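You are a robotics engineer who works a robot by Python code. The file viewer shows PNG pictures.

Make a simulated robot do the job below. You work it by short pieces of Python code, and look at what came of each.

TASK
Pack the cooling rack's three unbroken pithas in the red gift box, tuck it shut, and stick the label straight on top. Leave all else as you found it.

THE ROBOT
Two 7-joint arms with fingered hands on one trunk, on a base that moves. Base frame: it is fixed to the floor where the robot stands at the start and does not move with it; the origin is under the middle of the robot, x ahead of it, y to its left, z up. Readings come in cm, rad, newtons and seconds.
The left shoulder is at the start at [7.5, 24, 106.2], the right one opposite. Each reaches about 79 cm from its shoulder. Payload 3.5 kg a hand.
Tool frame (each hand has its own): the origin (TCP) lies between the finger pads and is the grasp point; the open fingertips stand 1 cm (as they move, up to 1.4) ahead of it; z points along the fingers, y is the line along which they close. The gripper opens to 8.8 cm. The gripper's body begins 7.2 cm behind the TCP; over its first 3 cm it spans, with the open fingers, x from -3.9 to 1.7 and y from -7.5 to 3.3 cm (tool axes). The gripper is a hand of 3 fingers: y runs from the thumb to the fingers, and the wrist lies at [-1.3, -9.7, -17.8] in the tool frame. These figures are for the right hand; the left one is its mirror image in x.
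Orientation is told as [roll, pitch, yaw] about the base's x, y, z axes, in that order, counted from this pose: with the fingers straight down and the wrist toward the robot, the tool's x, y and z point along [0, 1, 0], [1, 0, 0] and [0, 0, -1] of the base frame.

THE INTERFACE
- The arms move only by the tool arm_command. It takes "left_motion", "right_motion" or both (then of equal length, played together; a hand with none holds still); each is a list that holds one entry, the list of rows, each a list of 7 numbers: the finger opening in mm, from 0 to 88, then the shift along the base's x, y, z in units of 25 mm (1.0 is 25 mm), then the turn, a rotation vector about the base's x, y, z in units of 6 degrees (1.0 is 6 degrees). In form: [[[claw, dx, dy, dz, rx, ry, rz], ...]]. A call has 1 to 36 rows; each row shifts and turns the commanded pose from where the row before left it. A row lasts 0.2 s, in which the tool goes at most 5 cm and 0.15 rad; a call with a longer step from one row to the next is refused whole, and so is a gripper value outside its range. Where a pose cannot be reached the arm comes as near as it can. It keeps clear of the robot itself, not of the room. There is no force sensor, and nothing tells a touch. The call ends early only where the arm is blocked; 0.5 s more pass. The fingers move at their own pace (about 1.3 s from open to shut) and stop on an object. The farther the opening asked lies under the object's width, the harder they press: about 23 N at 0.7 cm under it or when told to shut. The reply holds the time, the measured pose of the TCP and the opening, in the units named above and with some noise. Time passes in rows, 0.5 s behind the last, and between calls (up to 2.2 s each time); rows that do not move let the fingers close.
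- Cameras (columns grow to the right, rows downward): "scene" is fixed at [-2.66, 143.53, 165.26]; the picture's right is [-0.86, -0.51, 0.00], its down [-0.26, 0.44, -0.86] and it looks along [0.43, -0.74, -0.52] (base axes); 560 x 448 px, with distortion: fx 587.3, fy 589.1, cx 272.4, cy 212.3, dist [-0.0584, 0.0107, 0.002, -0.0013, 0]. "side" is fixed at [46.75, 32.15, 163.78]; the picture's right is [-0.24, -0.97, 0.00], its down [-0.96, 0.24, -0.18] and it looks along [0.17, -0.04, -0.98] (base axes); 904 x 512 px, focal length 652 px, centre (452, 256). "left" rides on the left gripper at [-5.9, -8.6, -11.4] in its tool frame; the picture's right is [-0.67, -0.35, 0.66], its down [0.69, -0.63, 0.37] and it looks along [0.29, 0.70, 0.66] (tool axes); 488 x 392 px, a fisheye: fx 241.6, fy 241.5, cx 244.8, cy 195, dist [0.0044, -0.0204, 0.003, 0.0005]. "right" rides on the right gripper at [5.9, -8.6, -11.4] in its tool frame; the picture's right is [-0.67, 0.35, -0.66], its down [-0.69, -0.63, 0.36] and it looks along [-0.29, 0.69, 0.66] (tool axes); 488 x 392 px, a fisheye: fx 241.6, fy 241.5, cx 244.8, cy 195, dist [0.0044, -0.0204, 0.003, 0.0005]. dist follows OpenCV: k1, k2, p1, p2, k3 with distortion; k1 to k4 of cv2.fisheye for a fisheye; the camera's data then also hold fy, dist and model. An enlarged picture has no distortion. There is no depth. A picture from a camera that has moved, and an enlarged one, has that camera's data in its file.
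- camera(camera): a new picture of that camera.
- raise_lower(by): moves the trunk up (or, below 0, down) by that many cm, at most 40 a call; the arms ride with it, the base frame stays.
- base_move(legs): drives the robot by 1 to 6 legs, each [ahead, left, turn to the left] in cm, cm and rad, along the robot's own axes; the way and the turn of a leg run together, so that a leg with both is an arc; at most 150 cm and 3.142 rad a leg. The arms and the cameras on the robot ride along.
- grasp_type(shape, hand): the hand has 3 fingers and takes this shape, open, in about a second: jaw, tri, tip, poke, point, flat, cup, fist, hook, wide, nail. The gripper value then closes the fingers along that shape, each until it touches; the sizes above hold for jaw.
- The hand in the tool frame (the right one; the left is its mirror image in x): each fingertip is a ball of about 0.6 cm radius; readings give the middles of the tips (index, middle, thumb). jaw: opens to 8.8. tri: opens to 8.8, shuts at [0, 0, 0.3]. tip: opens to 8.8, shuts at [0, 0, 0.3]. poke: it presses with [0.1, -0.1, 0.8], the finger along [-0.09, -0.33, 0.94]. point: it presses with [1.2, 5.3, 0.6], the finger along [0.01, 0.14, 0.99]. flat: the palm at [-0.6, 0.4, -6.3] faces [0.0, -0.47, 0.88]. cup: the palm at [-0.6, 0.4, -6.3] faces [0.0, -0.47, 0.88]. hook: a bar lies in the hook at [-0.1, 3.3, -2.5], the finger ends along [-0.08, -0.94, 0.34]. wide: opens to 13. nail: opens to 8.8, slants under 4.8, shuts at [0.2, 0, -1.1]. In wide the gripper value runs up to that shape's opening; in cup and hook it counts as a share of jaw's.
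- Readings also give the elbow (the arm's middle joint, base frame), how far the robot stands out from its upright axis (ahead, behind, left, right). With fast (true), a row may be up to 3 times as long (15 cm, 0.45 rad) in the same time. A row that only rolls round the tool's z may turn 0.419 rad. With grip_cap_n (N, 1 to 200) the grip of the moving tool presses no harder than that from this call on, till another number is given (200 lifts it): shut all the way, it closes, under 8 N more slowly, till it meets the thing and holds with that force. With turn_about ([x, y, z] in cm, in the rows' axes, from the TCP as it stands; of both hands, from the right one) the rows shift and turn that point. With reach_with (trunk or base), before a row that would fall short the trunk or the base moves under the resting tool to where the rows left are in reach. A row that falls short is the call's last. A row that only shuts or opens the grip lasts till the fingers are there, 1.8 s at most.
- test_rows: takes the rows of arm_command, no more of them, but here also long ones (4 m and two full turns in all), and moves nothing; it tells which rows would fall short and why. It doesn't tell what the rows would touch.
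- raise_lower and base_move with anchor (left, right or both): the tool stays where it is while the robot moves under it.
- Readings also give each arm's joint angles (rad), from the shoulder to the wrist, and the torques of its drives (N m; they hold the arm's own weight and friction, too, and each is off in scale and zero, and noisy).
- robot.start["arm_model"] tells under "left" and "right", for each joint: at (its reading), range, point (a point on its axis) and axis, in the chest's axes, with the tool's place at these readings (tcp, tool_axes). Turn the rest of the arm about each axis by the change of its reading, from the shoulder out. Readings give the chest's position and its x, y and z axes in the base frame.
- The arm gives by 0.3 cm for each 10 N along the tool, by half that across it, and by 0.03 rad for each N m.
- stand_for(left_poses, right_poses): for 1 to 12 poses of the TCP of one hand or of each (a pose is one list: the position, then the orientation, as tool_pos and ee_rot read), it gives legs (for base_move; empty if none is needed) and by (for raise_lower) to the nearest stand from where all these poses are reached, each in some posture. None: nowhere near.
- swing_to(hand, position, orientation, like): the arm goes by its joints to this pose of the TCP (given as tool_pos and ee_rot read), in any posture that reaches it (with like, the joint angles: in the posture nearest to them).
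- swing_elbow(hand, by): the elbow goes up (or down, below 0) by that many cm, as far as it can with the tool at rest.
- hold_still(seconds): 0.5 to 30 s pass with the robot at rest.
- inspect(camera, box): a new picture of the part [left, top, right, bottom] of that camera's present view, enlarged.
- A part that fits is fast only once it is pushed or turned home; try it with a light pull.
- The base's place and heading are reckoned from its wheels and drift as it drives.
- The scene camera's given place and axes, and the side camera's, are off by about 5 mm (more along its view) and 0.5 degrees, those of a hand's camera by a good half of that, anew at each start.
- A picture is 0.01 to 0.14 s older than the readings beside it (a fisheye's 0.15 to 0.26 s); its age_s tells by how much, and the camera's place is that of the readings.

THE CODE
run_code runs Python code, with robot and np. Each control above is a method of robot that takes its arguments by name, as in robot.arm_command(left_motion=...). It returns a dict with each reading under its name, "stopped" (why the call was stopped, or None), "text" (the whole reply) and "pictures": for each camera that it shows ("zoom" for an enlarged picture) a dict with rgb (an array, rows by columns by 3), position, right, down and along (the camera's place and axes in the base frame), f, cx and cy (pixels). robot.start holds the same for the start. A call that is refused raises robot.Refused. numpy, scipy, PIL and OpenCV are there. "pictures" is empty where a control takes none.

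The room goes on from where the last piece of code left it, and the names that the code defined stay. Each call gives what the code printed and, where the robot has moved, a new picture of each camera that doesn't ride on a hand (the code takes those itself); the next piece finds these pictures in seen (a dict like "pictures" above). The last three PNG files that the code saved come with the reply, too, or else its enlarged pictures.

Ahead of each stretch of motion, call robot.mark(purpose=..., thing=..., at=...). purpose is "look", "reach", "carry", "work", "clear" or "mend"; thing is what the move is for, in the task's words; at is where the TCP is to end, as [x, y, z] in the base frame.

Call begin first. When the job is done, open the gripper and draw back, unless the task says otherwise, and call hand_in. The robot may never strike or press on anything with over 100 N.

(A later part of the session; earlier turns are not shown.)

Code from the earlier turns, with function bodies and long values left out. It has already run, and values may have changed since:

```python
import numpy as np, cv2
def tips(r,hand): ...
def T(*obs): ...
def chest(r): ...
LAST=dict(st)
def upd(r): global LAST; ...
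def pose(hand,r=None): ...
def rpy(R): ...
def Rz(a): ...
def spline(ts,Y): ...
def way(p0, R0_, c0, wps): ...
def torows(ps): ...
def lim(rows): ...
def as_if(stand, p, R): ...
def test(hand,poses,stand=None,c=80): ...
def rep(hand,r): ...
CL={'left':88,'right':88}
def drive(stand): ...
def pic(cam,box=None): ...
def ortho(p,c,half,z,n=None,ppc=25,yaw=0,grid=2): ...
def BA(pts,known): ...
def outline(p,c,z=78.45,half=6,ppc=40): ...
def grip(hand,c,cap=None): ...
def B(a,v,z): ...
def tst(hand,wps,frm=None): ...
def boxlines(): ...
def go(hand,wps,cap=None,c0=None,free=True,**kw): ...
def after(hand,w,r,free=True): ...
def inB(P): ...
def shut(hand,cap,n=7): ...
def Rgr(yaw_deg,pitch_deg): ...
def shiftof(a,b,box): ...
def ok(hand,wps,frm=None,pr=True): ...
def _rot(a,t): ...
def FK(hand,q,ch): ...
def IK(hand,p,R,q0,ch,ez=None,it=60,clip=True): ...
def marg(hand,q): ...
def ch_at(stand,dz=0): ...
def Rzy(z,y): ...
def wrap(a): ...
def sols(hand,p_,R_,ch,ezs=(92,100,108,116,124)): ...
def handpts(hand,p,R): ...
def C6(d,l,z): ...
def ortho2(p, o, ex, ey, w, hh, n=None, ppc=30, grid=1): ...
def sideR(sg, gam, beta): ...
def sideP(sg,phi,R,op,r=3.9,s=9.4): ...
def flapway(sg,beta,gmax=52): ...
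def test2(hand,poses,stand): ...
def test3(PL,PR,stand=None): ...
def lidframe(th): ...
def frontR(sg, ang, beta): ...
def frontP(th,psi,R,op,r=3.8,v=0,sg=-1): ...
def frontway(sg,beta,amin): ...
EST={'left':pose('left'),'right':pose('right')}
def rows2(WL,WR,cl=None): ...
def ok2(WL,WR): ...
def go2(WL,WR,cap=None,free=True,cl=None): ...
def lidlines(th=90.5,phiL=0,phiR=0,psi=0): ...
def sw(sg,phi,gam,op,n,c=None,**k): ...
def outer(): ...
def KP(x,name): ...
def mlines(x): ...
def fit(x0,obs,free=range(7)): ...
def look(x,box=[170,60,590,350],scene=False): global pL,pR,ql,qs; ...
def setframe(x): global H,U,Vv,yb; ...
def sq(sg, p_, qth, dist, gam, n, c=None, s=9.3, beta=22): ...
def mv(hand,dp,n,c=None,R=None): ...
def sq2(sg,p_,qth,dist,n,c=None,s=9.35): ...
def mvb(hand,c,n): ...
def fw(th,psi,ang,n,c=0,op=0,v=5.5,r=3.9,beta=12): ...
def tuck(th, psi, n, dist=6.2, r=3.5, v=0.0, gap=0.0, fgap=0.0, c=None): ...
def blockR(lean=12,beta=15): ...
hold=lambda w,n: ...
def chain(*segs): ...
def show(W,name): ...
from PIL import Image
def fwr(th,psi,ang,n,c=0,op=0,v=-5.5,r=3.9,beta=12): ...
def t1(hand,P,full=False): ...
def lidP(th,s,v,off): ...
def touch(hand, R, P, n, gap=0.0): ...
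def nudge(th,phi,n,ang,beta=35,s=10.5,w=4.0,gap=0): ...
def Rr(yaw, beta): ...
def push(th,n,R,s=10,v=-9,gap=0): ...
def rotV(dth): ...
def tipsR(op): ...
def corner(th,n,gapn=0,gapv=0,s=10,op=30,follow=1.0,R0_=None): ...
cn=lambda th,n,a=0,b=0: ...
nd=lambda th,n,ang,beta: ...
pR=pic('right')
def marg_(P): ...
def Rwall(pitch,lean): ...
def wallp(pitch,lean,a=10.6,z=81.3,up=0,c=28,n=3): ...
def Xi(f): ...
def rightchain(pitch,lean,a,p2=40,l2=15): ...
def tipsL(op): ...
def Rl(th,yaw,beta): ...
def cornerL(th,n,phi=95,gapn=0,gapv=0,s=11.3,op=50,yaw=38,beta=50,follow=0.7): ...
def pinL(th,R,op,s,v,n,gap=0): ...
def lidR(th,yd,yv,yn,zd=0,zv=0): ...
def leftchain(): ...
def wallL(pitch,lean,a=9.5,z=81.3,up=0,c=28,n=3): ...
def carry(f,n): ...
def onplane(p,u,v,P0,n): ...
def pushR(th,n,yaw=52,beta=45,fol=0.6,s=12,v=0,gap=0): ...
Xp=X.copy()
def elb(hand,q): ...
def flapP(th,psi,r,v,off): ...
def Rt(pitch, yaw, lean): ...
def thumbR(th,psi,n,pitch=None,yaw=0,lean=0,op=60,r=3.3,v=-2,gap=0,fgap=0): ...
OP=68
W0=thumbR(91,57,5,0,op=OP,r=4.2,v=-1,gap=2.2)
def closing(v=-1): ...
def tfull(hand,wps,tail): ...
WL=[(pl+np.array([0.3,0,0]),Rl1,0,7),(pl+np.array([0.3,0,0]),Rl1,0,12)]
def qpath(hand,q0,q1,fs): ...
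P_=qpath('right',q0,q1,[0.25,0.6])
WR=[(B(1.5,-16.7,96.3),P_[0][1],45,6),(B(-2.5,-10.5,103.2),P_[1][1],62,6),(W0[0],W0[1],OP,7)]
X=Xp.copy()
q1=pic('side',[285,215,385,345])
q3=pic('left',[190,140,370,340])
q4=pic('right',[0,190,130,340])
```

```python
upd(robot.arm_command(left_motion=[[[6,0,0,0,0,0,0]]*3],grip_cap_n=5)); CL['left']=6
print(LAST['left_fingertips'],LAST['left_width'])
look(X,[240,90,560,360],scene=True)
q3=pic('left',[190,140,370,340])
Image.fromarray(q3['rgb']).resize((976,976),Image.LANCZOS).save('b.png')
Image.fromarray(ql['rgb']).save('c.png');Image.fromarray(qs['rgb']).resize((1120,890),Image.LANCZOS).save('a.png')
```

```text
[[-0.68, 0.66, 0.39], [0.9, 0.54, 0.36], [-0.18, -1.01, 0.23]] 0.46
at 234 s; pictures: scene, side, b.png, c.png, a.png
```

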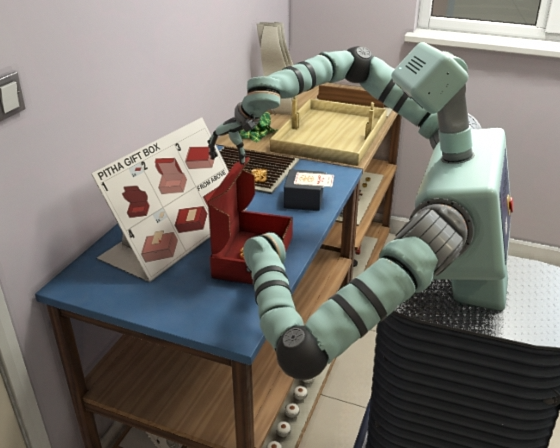

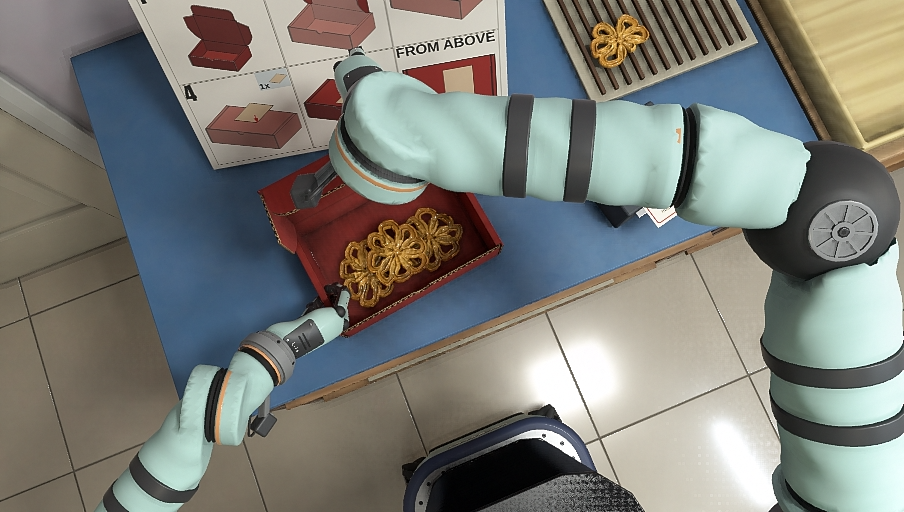

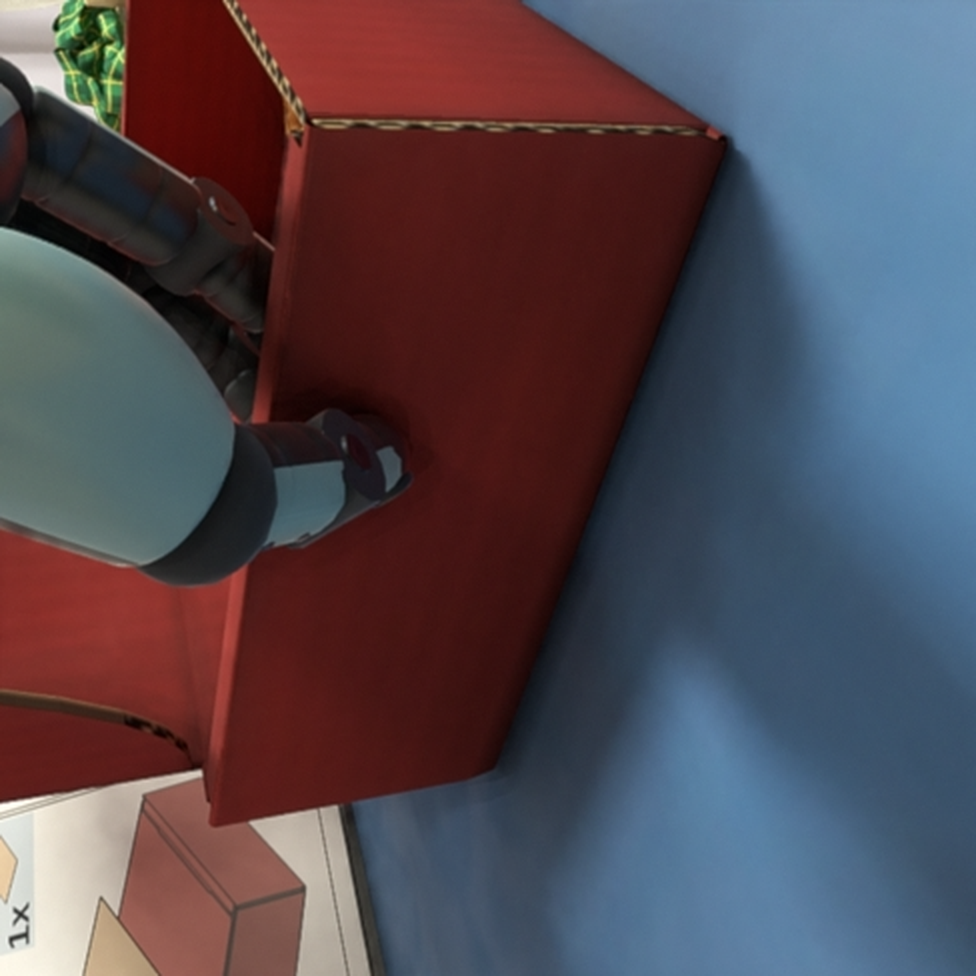

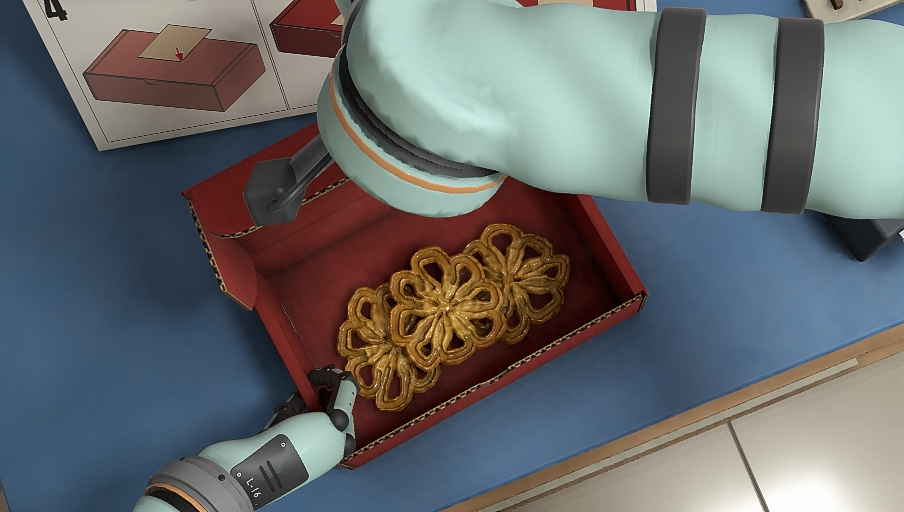

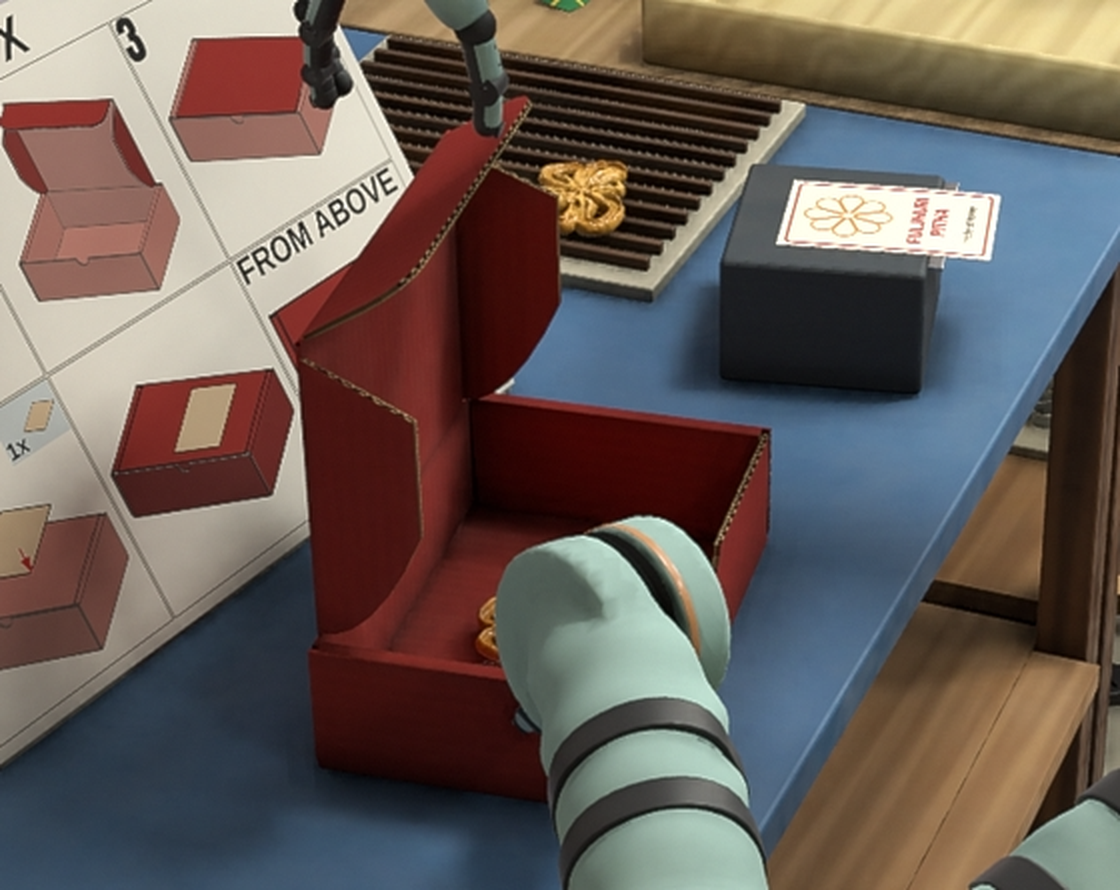

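```python
obs=[((ql,647,293),('box',15.1,-11.55,0)),((ql,337,466),('box',15.1,11.55,0)),((ql,182,194),('lid',14.85,10.6)),
 ((qs,310/2,651/2),('box',-0.25,11.55,0)),((qs,770/2,429/2),('box',15.1,-11.55,0)),((qs,298/2,347/2),('lid',14.85,10.6)),
 ((q3,212/2,825/2),('box',-0.25,11.55,0)),((q3,309/2,125/2),('box',15.1,11.55,0)),((pR,107/2,293/2),('lid',14.85,10.6)),
 ((ql,221,288),('flap',1,5.37,12.5)),((qs,415/2,420/2),('flap',1,5.37,12.5)),((qs,558/2,197/2),('flap',-1,5.37,12.5)),((pR,460/2,671/2),('flap',-1,5.37,12.5)),
 ((qs,408/2,280/2),('front',5.65,8.0)),((qs,528/2,102/2),('front',5.65,-8.0))]
X=fit(np.array([72.3,37.5,np.radians(16),91,81,95,58.]),obs); setframe(X)
print('L tips',[inB(t) for t in tips(LAST,'left')],'R tips',[inB(t) for t in tips(LAST,'right')])
YW=4.6-np.degrees(X[2])
def TH(th,psi,n,pitch=None,v=-1.5,gap=0,r0=4.1,fgap=0.15,op=None):
    pg=pitch if pitch is not None else np.interp(th,[17,25,30,36,44],[16,8,3,-5,-10])
    r=r0-0.6*np.radians((33-(th-psi))-pg)
    return thumbR(th,psi,n,pitch,yaw=YW,op=OP if op is None else op,r=r,v=v,gap=gap,fgap=fgap)
CLs=[TH(91,58,3,0),TH(75,60,3,-2),TH(58,62,3,-5),TH(44,68,3,-7),TH(36,80,3),TH(30,100,3),TH(25,108,2),TH(17,104,2)]
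show(CLs,'R'); print(t1('right',CLs))
look(X,[240,90,560,360],scene=True)
```

```text
fit hinge [72.34 37.67] yaw 15.2 lid,L,R,front [91.7 80.4 95.8 58. ] res [0.13 0.18 0.15 0.09 0.08 0.12 0.06 0.09 0.03 0.17 0.19 0.25 0.18 0.64 0.12]
L tips [array([10.4 , 10.16, 80.83]), array([ 9.11, 10.2 , 81.75]), array([ 9.8 , 11.8 , 81.01])] R tips [array([ -3.78,  -3.44, 102.13]), array([ -3.58,  -4.89, 102.11]), array([  4.16,  -2.56, 102.24])]
R
   [ -1.44  -2.32 100.56] z [ 0.  0. -1.] y [1.   0.08 0.  ] (68, 3)
   [ 3.19 -2.32 98.79] z [-0.03 -0.01 -1.  ] y [ 1.    0.08 -0.03] (68, 3)
   [ 7.34 -2.32 95.59] z [-0.08 -0.02 -1.  ] y [ 0.99  0.08 -0.09] (68, 3)
   [ 9.89 -2.32 91.97] z [-0.12 -0.03 -0.99] y [ 0.99  0.08 -0.12] (68, 3)
   [10.63 -2.32 89.54] z [-0.08 -0.02 -1.  ] y [ 0.99  0.08 -0.08] (68, 3)
   [10.38 -2.32 87.8 ] z [ 0.03  0.01 -1.  ] y [1.   0.08 0.03] (68, 3)
   [10.38 -2.32 86.71] z [ 0.1   0.03 -0.99] y [0.99 0.08 0.1 ] (68, 2)
   [11.06 -2.32 85.24] z [ 0.24  0.07 -0.97] y [0.97 0.07 0.25] (68, 2)
every row is in reach
at 234 s; pictures: scene, side, a.png, b.png, c.png
```

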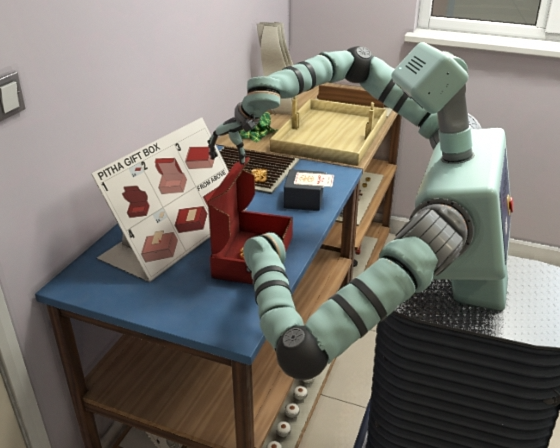

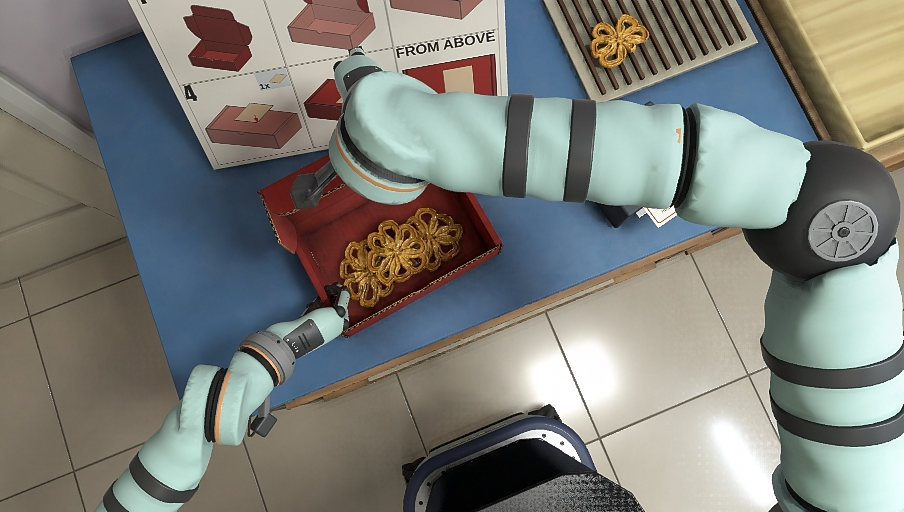

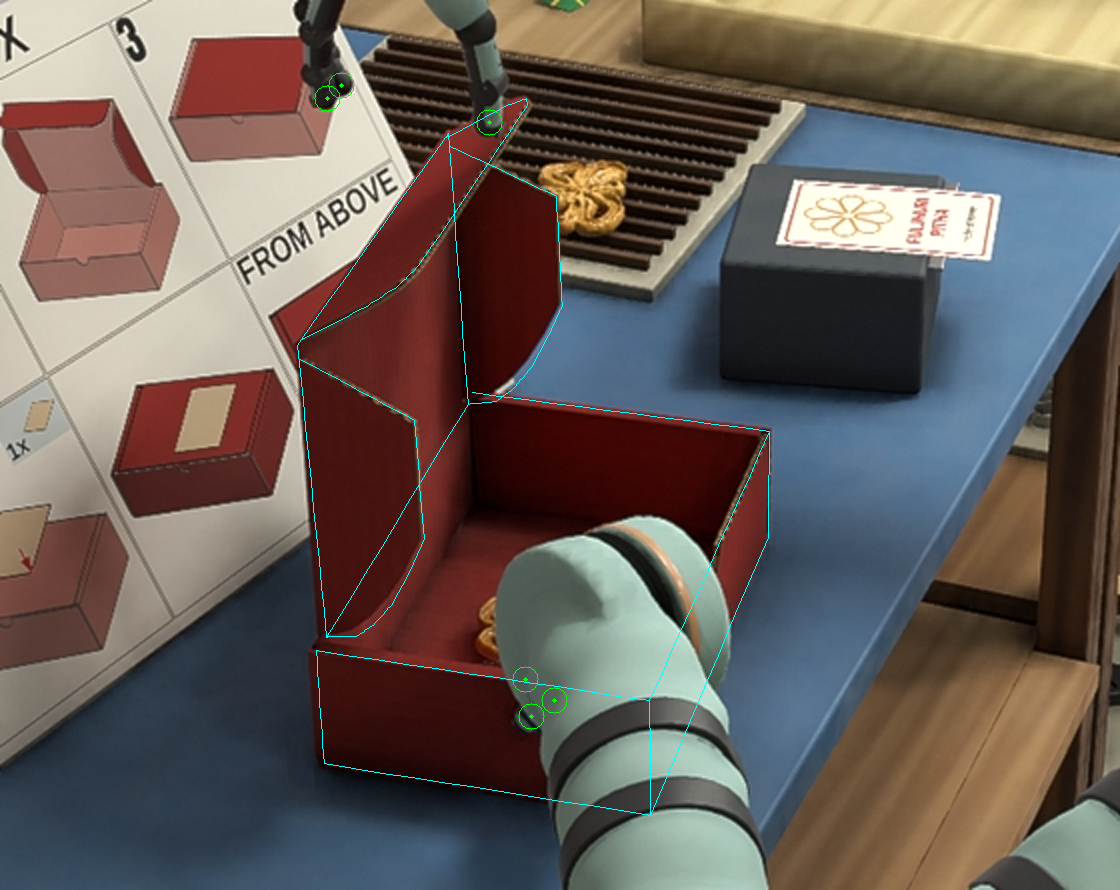

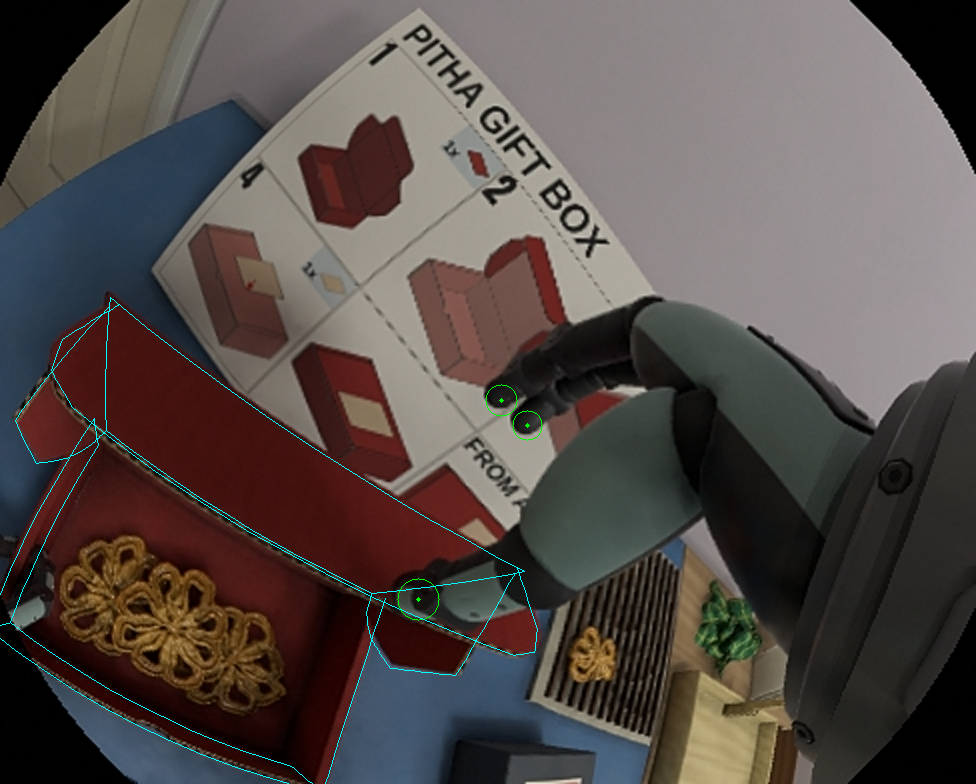

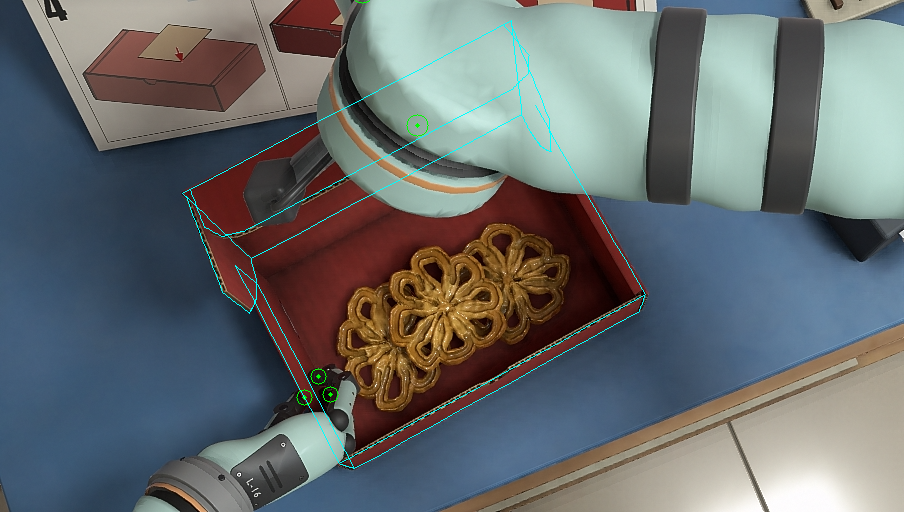

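```python
W=[TH(91.7,58,3,0,gap=0.2),TH(89,58.5,2,0),TH(81,60,2,-1),TH(73,61,3,-2)]
assert ok('right',W)
robot.mark(purpose='work',thing='lower the lid of the gift box',at=[float(x) for x in W[-1][0]])
go('right',W,cap=12)
print('R tips',[inB(t) for t in tips(LAST,'right')])
X2=X.copy();X2[3]=73;X2[6]=61
look(X2,[240,90,560,360],scene=True)
```

```text
(10, np.float64(1.32), np.float64(0.01)) every row is in reach
right stopped None pos [69.42 34.56 98.51] err [0.08 0.1  0.06] roterr [-0.25 -0.15  0.06] w 6.72 q [ 2.24  0.72 -1.7   1.57 -2.12  1.45 -2.12]
R tips [array([-0.31, -2.44, 98.09]), array([-0.11, -3.89, 98.08]), array([ 7.61, -1.54, 98.44])]
at 237 s; pictures: scene, side, a.png, b.png, c.png
```

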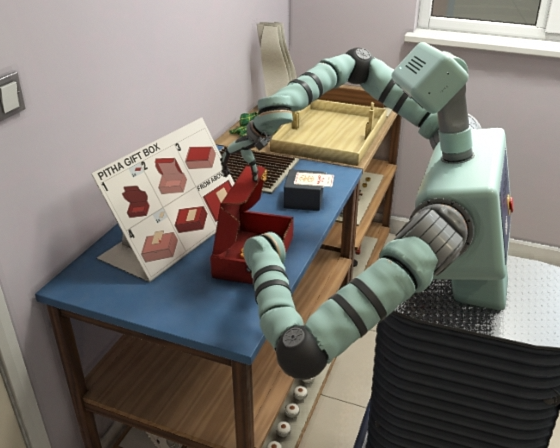

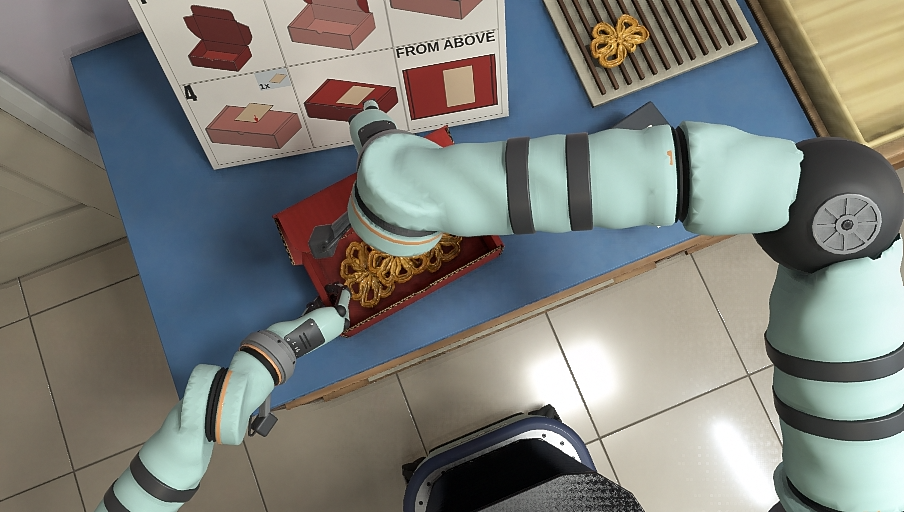

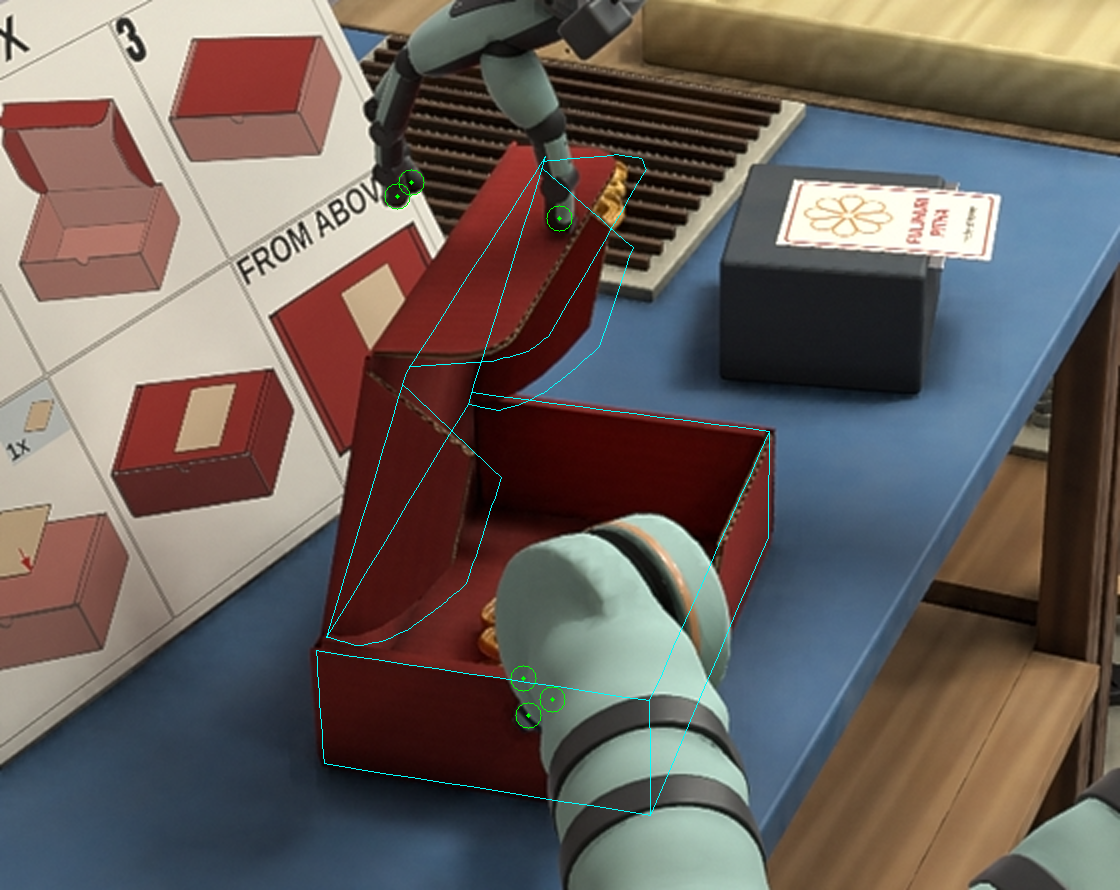

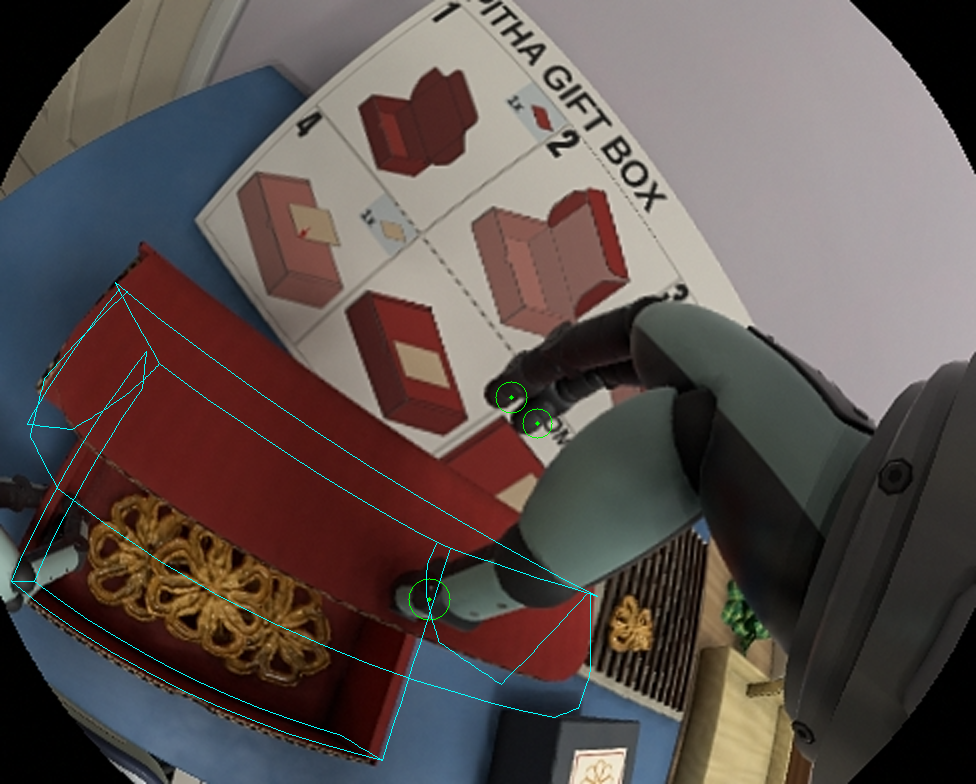

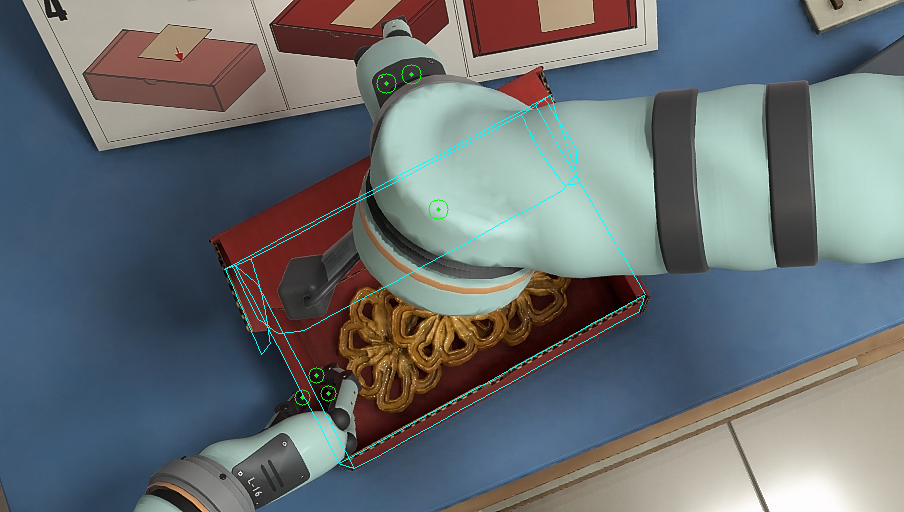

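```python
def thumbAt(a,z,n,pitch=0,op=OP,v=-1.5):
    R=Rt(pitch,YW,0); return (B(a,v,z)-R@tipsR(op)[2],R,op,n)
W=[thumbAt(7.0,100.1,2,-2,66),thumbAt(4.8,101.3,2,-2,60),thumbAt(2.4,100.5,2,-2,54)]
assert ok('right',W)
robot.mark(purpose='mend',thing='thumb nearer to the crease of the front flap',at=[float(x) for x in W[-1][0]])
go('right',W)
print('R tips',[inB(t) for t in tips(LAST,'right')])
X2=X.copy();X2[3]=88;X2[6]=58
look(X2,[240,90,560,360],scene=True)
```

```text
(6, np.float64(1.36), np.float64(0.001)) every row is in reach
right stopped None pos [ 73.9   35.9  100.66] err [0.09 0.09 0.01] roterr [-0.38  0.01  0.12] w 5.35 q [ 2.24  0.63 -1.69  1.29 -2.04  1.44 -2.32]
R tips [array([ -4.25,  -2.24, 100.28]), array([ -4.11,  -3.64, 100.22]), array([  2.22,  -1.54, 100.48])]
at 239 s; pictures: scene, side, a.png, b.png, c.png
```

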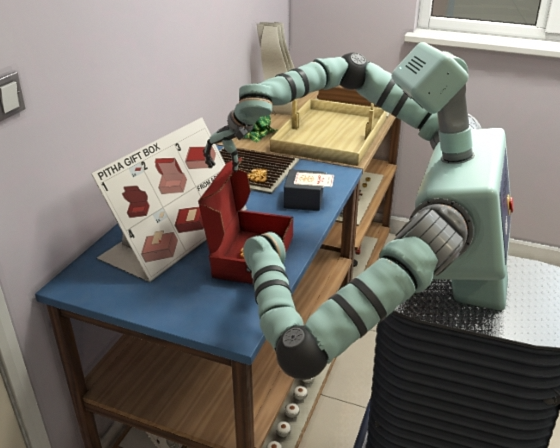

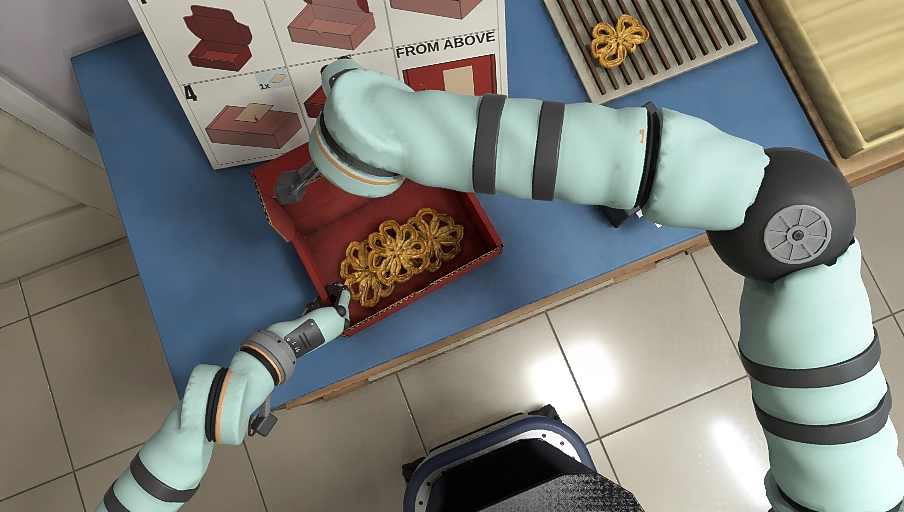

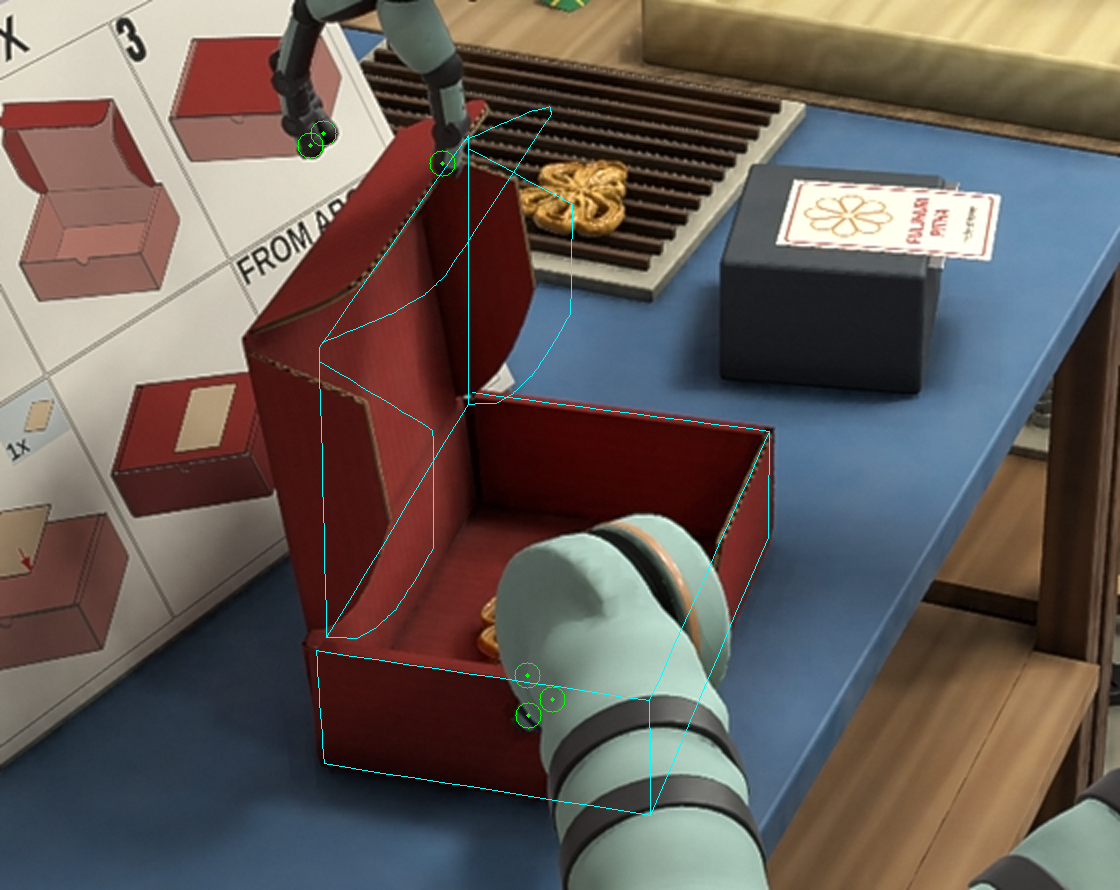

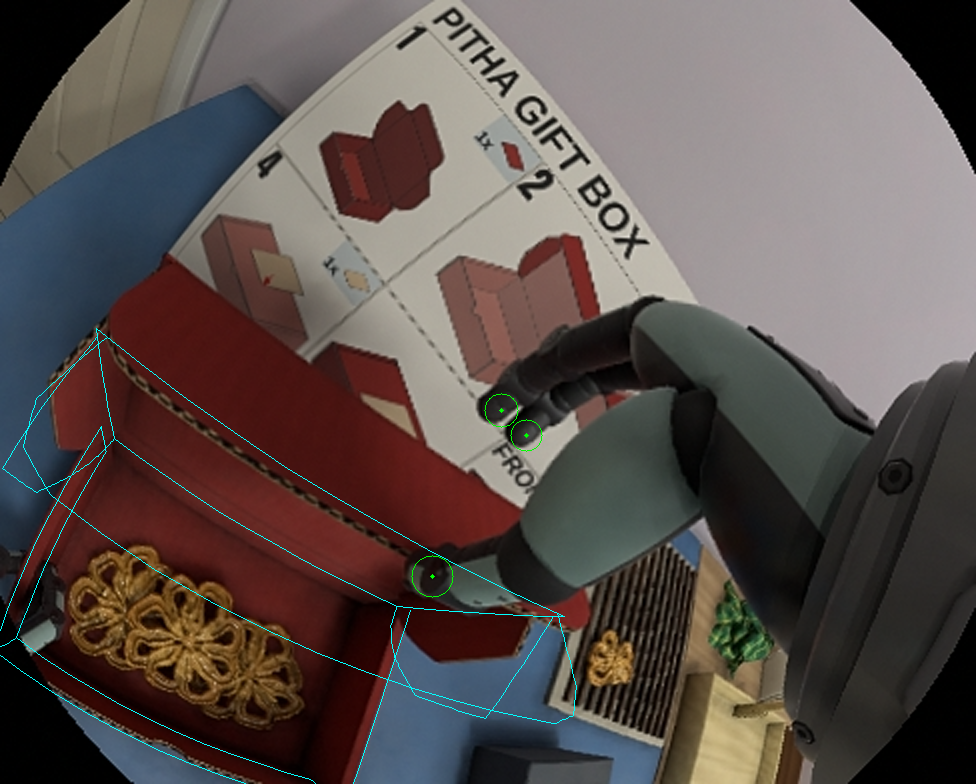

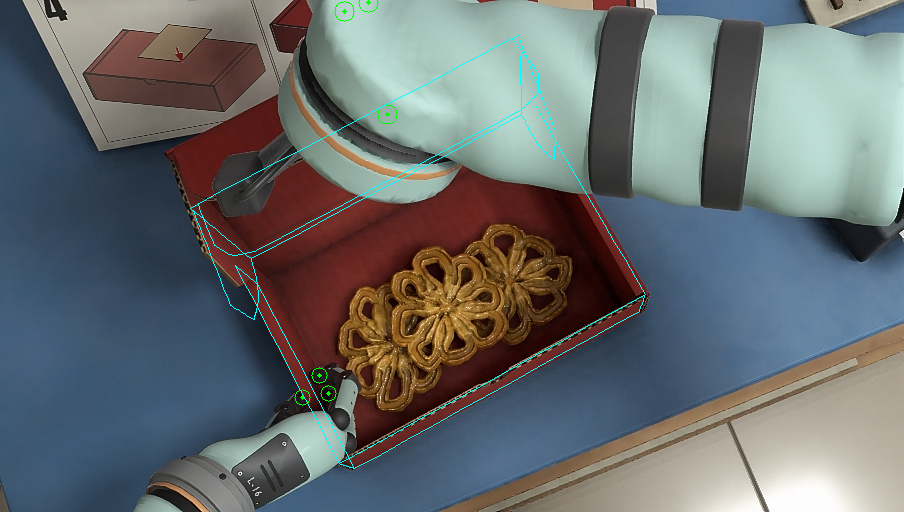

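```python
obs=[((ql,649,294),('box',15.1,-11.55,0)),((ql,165,153),('lid',14.85,10.6)),
 ((qs,304/2,645/2),('box',-0.25,11.55,0)),((qs,774/2,428/2),('box',15.1,-11.55,0)),((qs,244/2,342/2),('lid',14.85,10.6)),
 ((pR,168/2,254/2),('lid',14.85,10.6)),
 ((qs,366/2,400/2),('flap',1,5.37,12.5)),((qs,517/2,179/2),('flap',-1,5.37,12.5)),((pR,518/2,652/2),('flap',-1,5.37,12.5)),
 ((qs,355/2,285/2),('front',5.65,8.0)),((qs,487/2,104/2),('front',5.65,-8.0)),((pR,250/2,462/2),('front',5.65,2.0))][:-1]
X3=fit(X,obs); 
print(inB(KP(X3,('front',5.65,-1.5))),inB(KP(X3,('front',0,-1.5))))
obsA=[((ql,211,242),('lid',14.85,10.6)),((ql,543,67),('lid',14.85,-10.6)),((qs,367/2,355/2),('lid',14.85,10.6)),((qs,515/2,145/2),('lid',14.85,-10.6)),((qs,515/2,338/2),('front',5.65,8.0)),((qs,617/2,165/2),('front',5.65,-8.0)),((qs,470/2,455/2),('flap',1,5.37,12.5))]
XA=fit(X,obsA,free=[3,4,6])
print(inB(KP(XA,('front',5.65,-1.5))),inB(KP(XA,('front',0,-1.5))))
q2=pic('scene',[215,150,265,195]);Image.fromarray(q2['rgb']).resize((1120,890),Image.LANCZOS).save('a.png')
```

```text
fit hinge [72.53 37.41] yaw 14.3 lid,L,R,front [100.7  79.3  99.8  70.4] res [0.19 0.06 0.17 0.18 0.16 0.22 0.25 0.21 0.45 0.79 0.18]
[  2.03  -1.77 100.04] [-2.84 -1.85 97.19]
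fit hinge [72.34 37.67] yaw 15.2 lid,L,R,front [79.1 76.5 95.8 72.8] res [0.26 0.13 0.25 0.07 0.15 0.17 0.02]
[ 8.42 -1.5  97.8 ] [ 2.8  -1.5  97.18]
at 239 s; pictures: a.png
```

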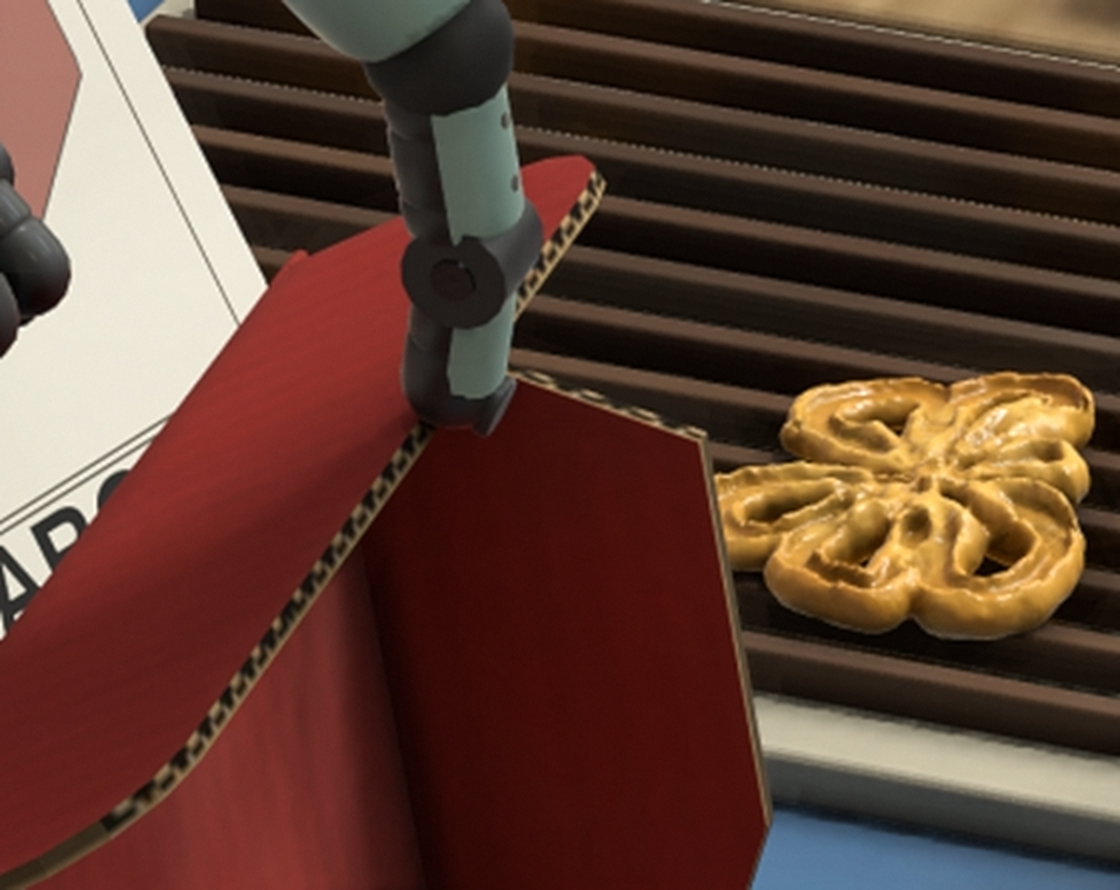

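```python
W=[thumbAt(2.9,102.2,2,0,52),thumbAt(1.2,102.7,2,2,50),thumbAt(-0.8,101.2,2,4,48)]
assert ok('right',W)
go('right',W)
print('R tips',[inB(t) for t in tips(LAST,'right')])
X2=X.copy();X2[3]=98;X2[6]=58
look(X2,[240,90,560,360],scene=True)
```

```text
(6, np.float64(1.35), np.float64(0.022)) every row is in reach
right stopped None pos [ 76.57  36.54 101.6 ] err [-0.   -0.08 -0.08] roterr [ 0.12 -0.01 -0.27] w 4.83 q [ 2.23  0.61 -1.69  1.24 -2.1   1.36 -2.26]
R tips [array([ -6.88,  -2.32, 101.48]), array([ -6.61,  -3.65, 101.49]), array([ -0.76,  -1.63, 101.12])]
at 240 s; pictures: scene, side, a.png, b.png, c.png
```

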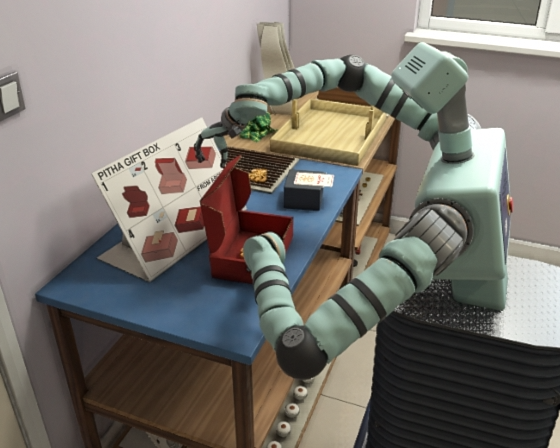

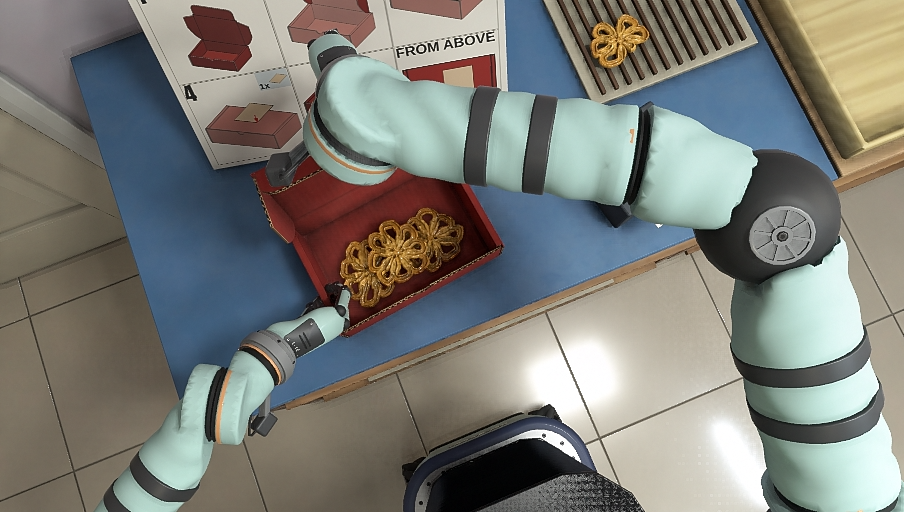

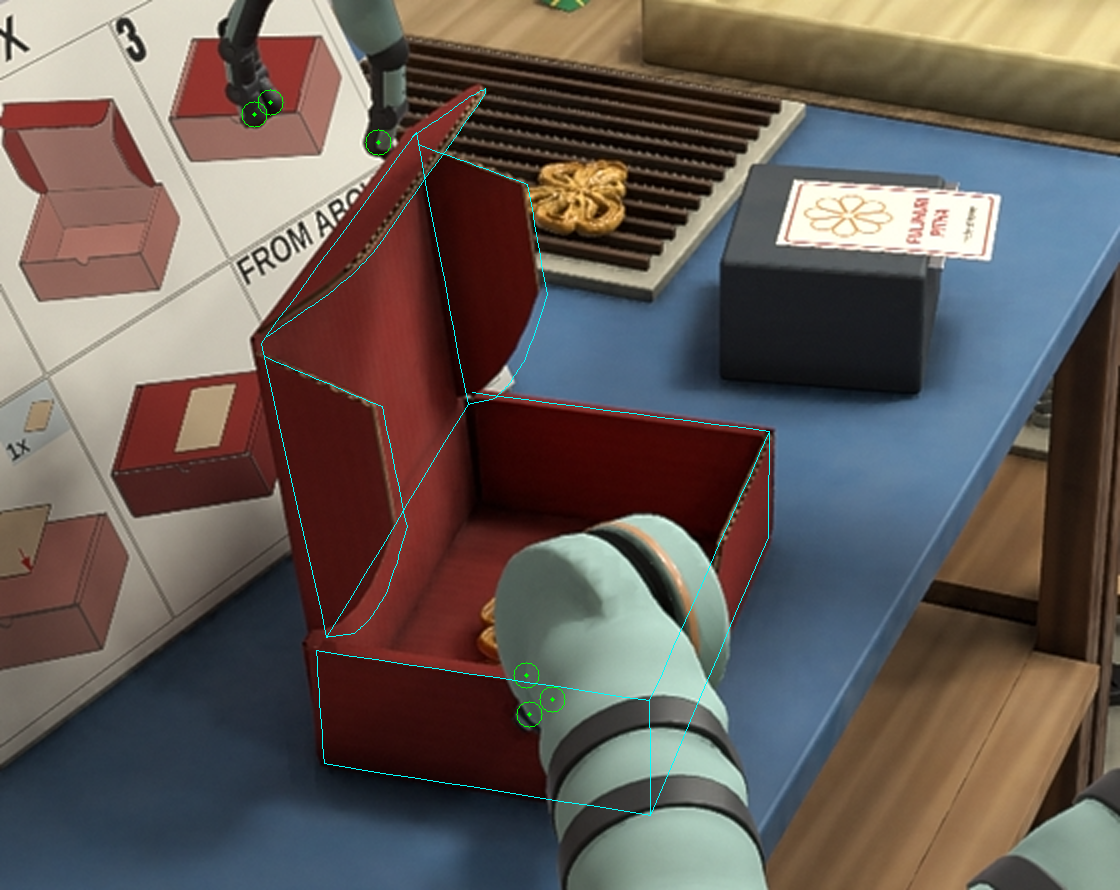

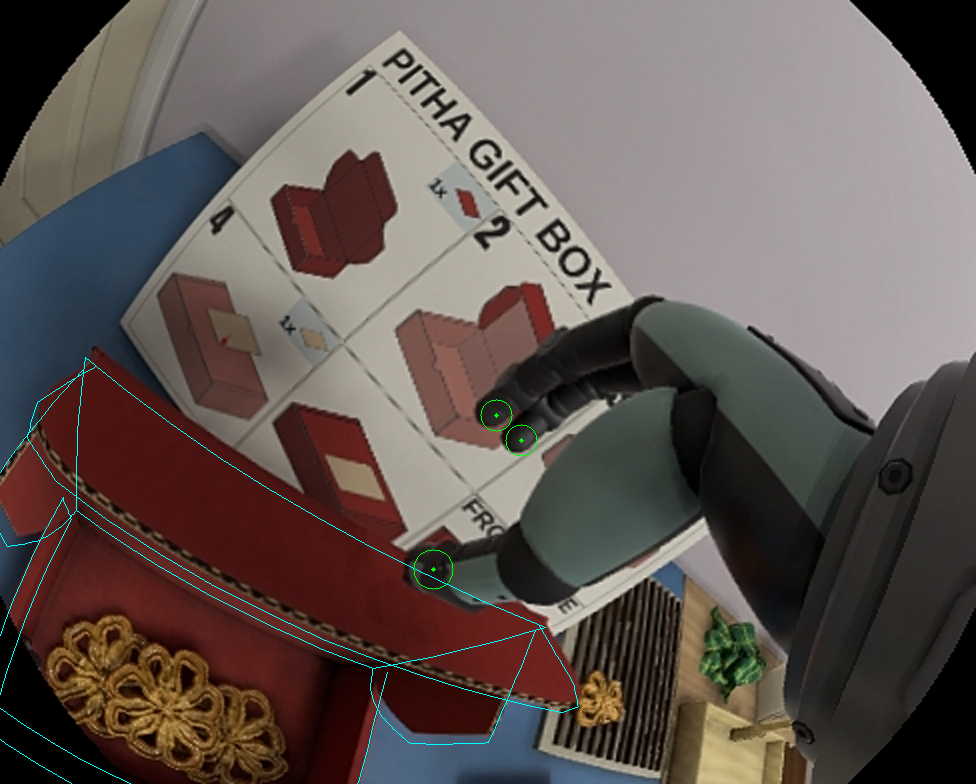

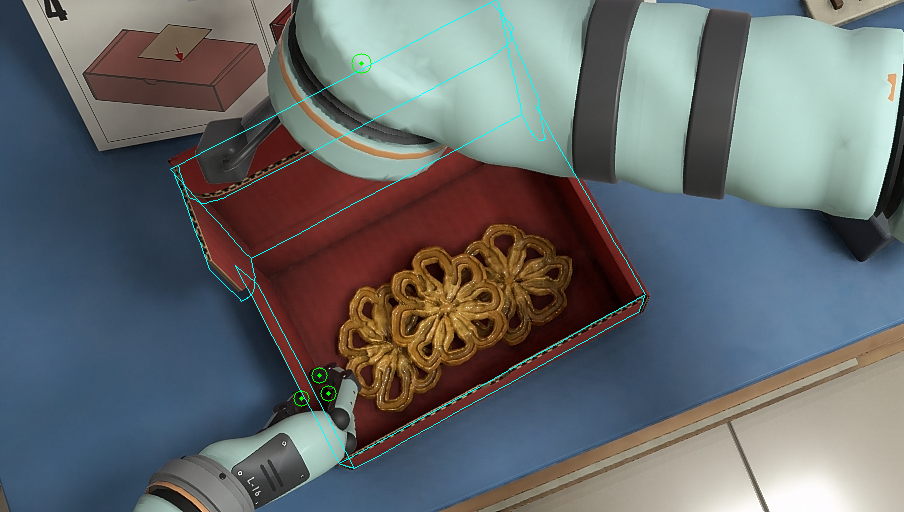

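```python
q2=pic('scene',[200,232,250,282]);Image.fromarray(q2['rgb']).resize((1120,896),Image.LANCZOS).save('a.png')
q5=pic('scene',[225,190,275,240]);Image.fromarray(q5['rgb']).resize((1120,896),Image.LANCZOS).save('b.png')
q3=pic('left',[190,250,310,345]);Image.fromarray(q3['rgb']).resize((976,784),Image.LANCZOS).save('c.png')
```

```text
at 240 s; pictures: a.png, b.png, c.png
```

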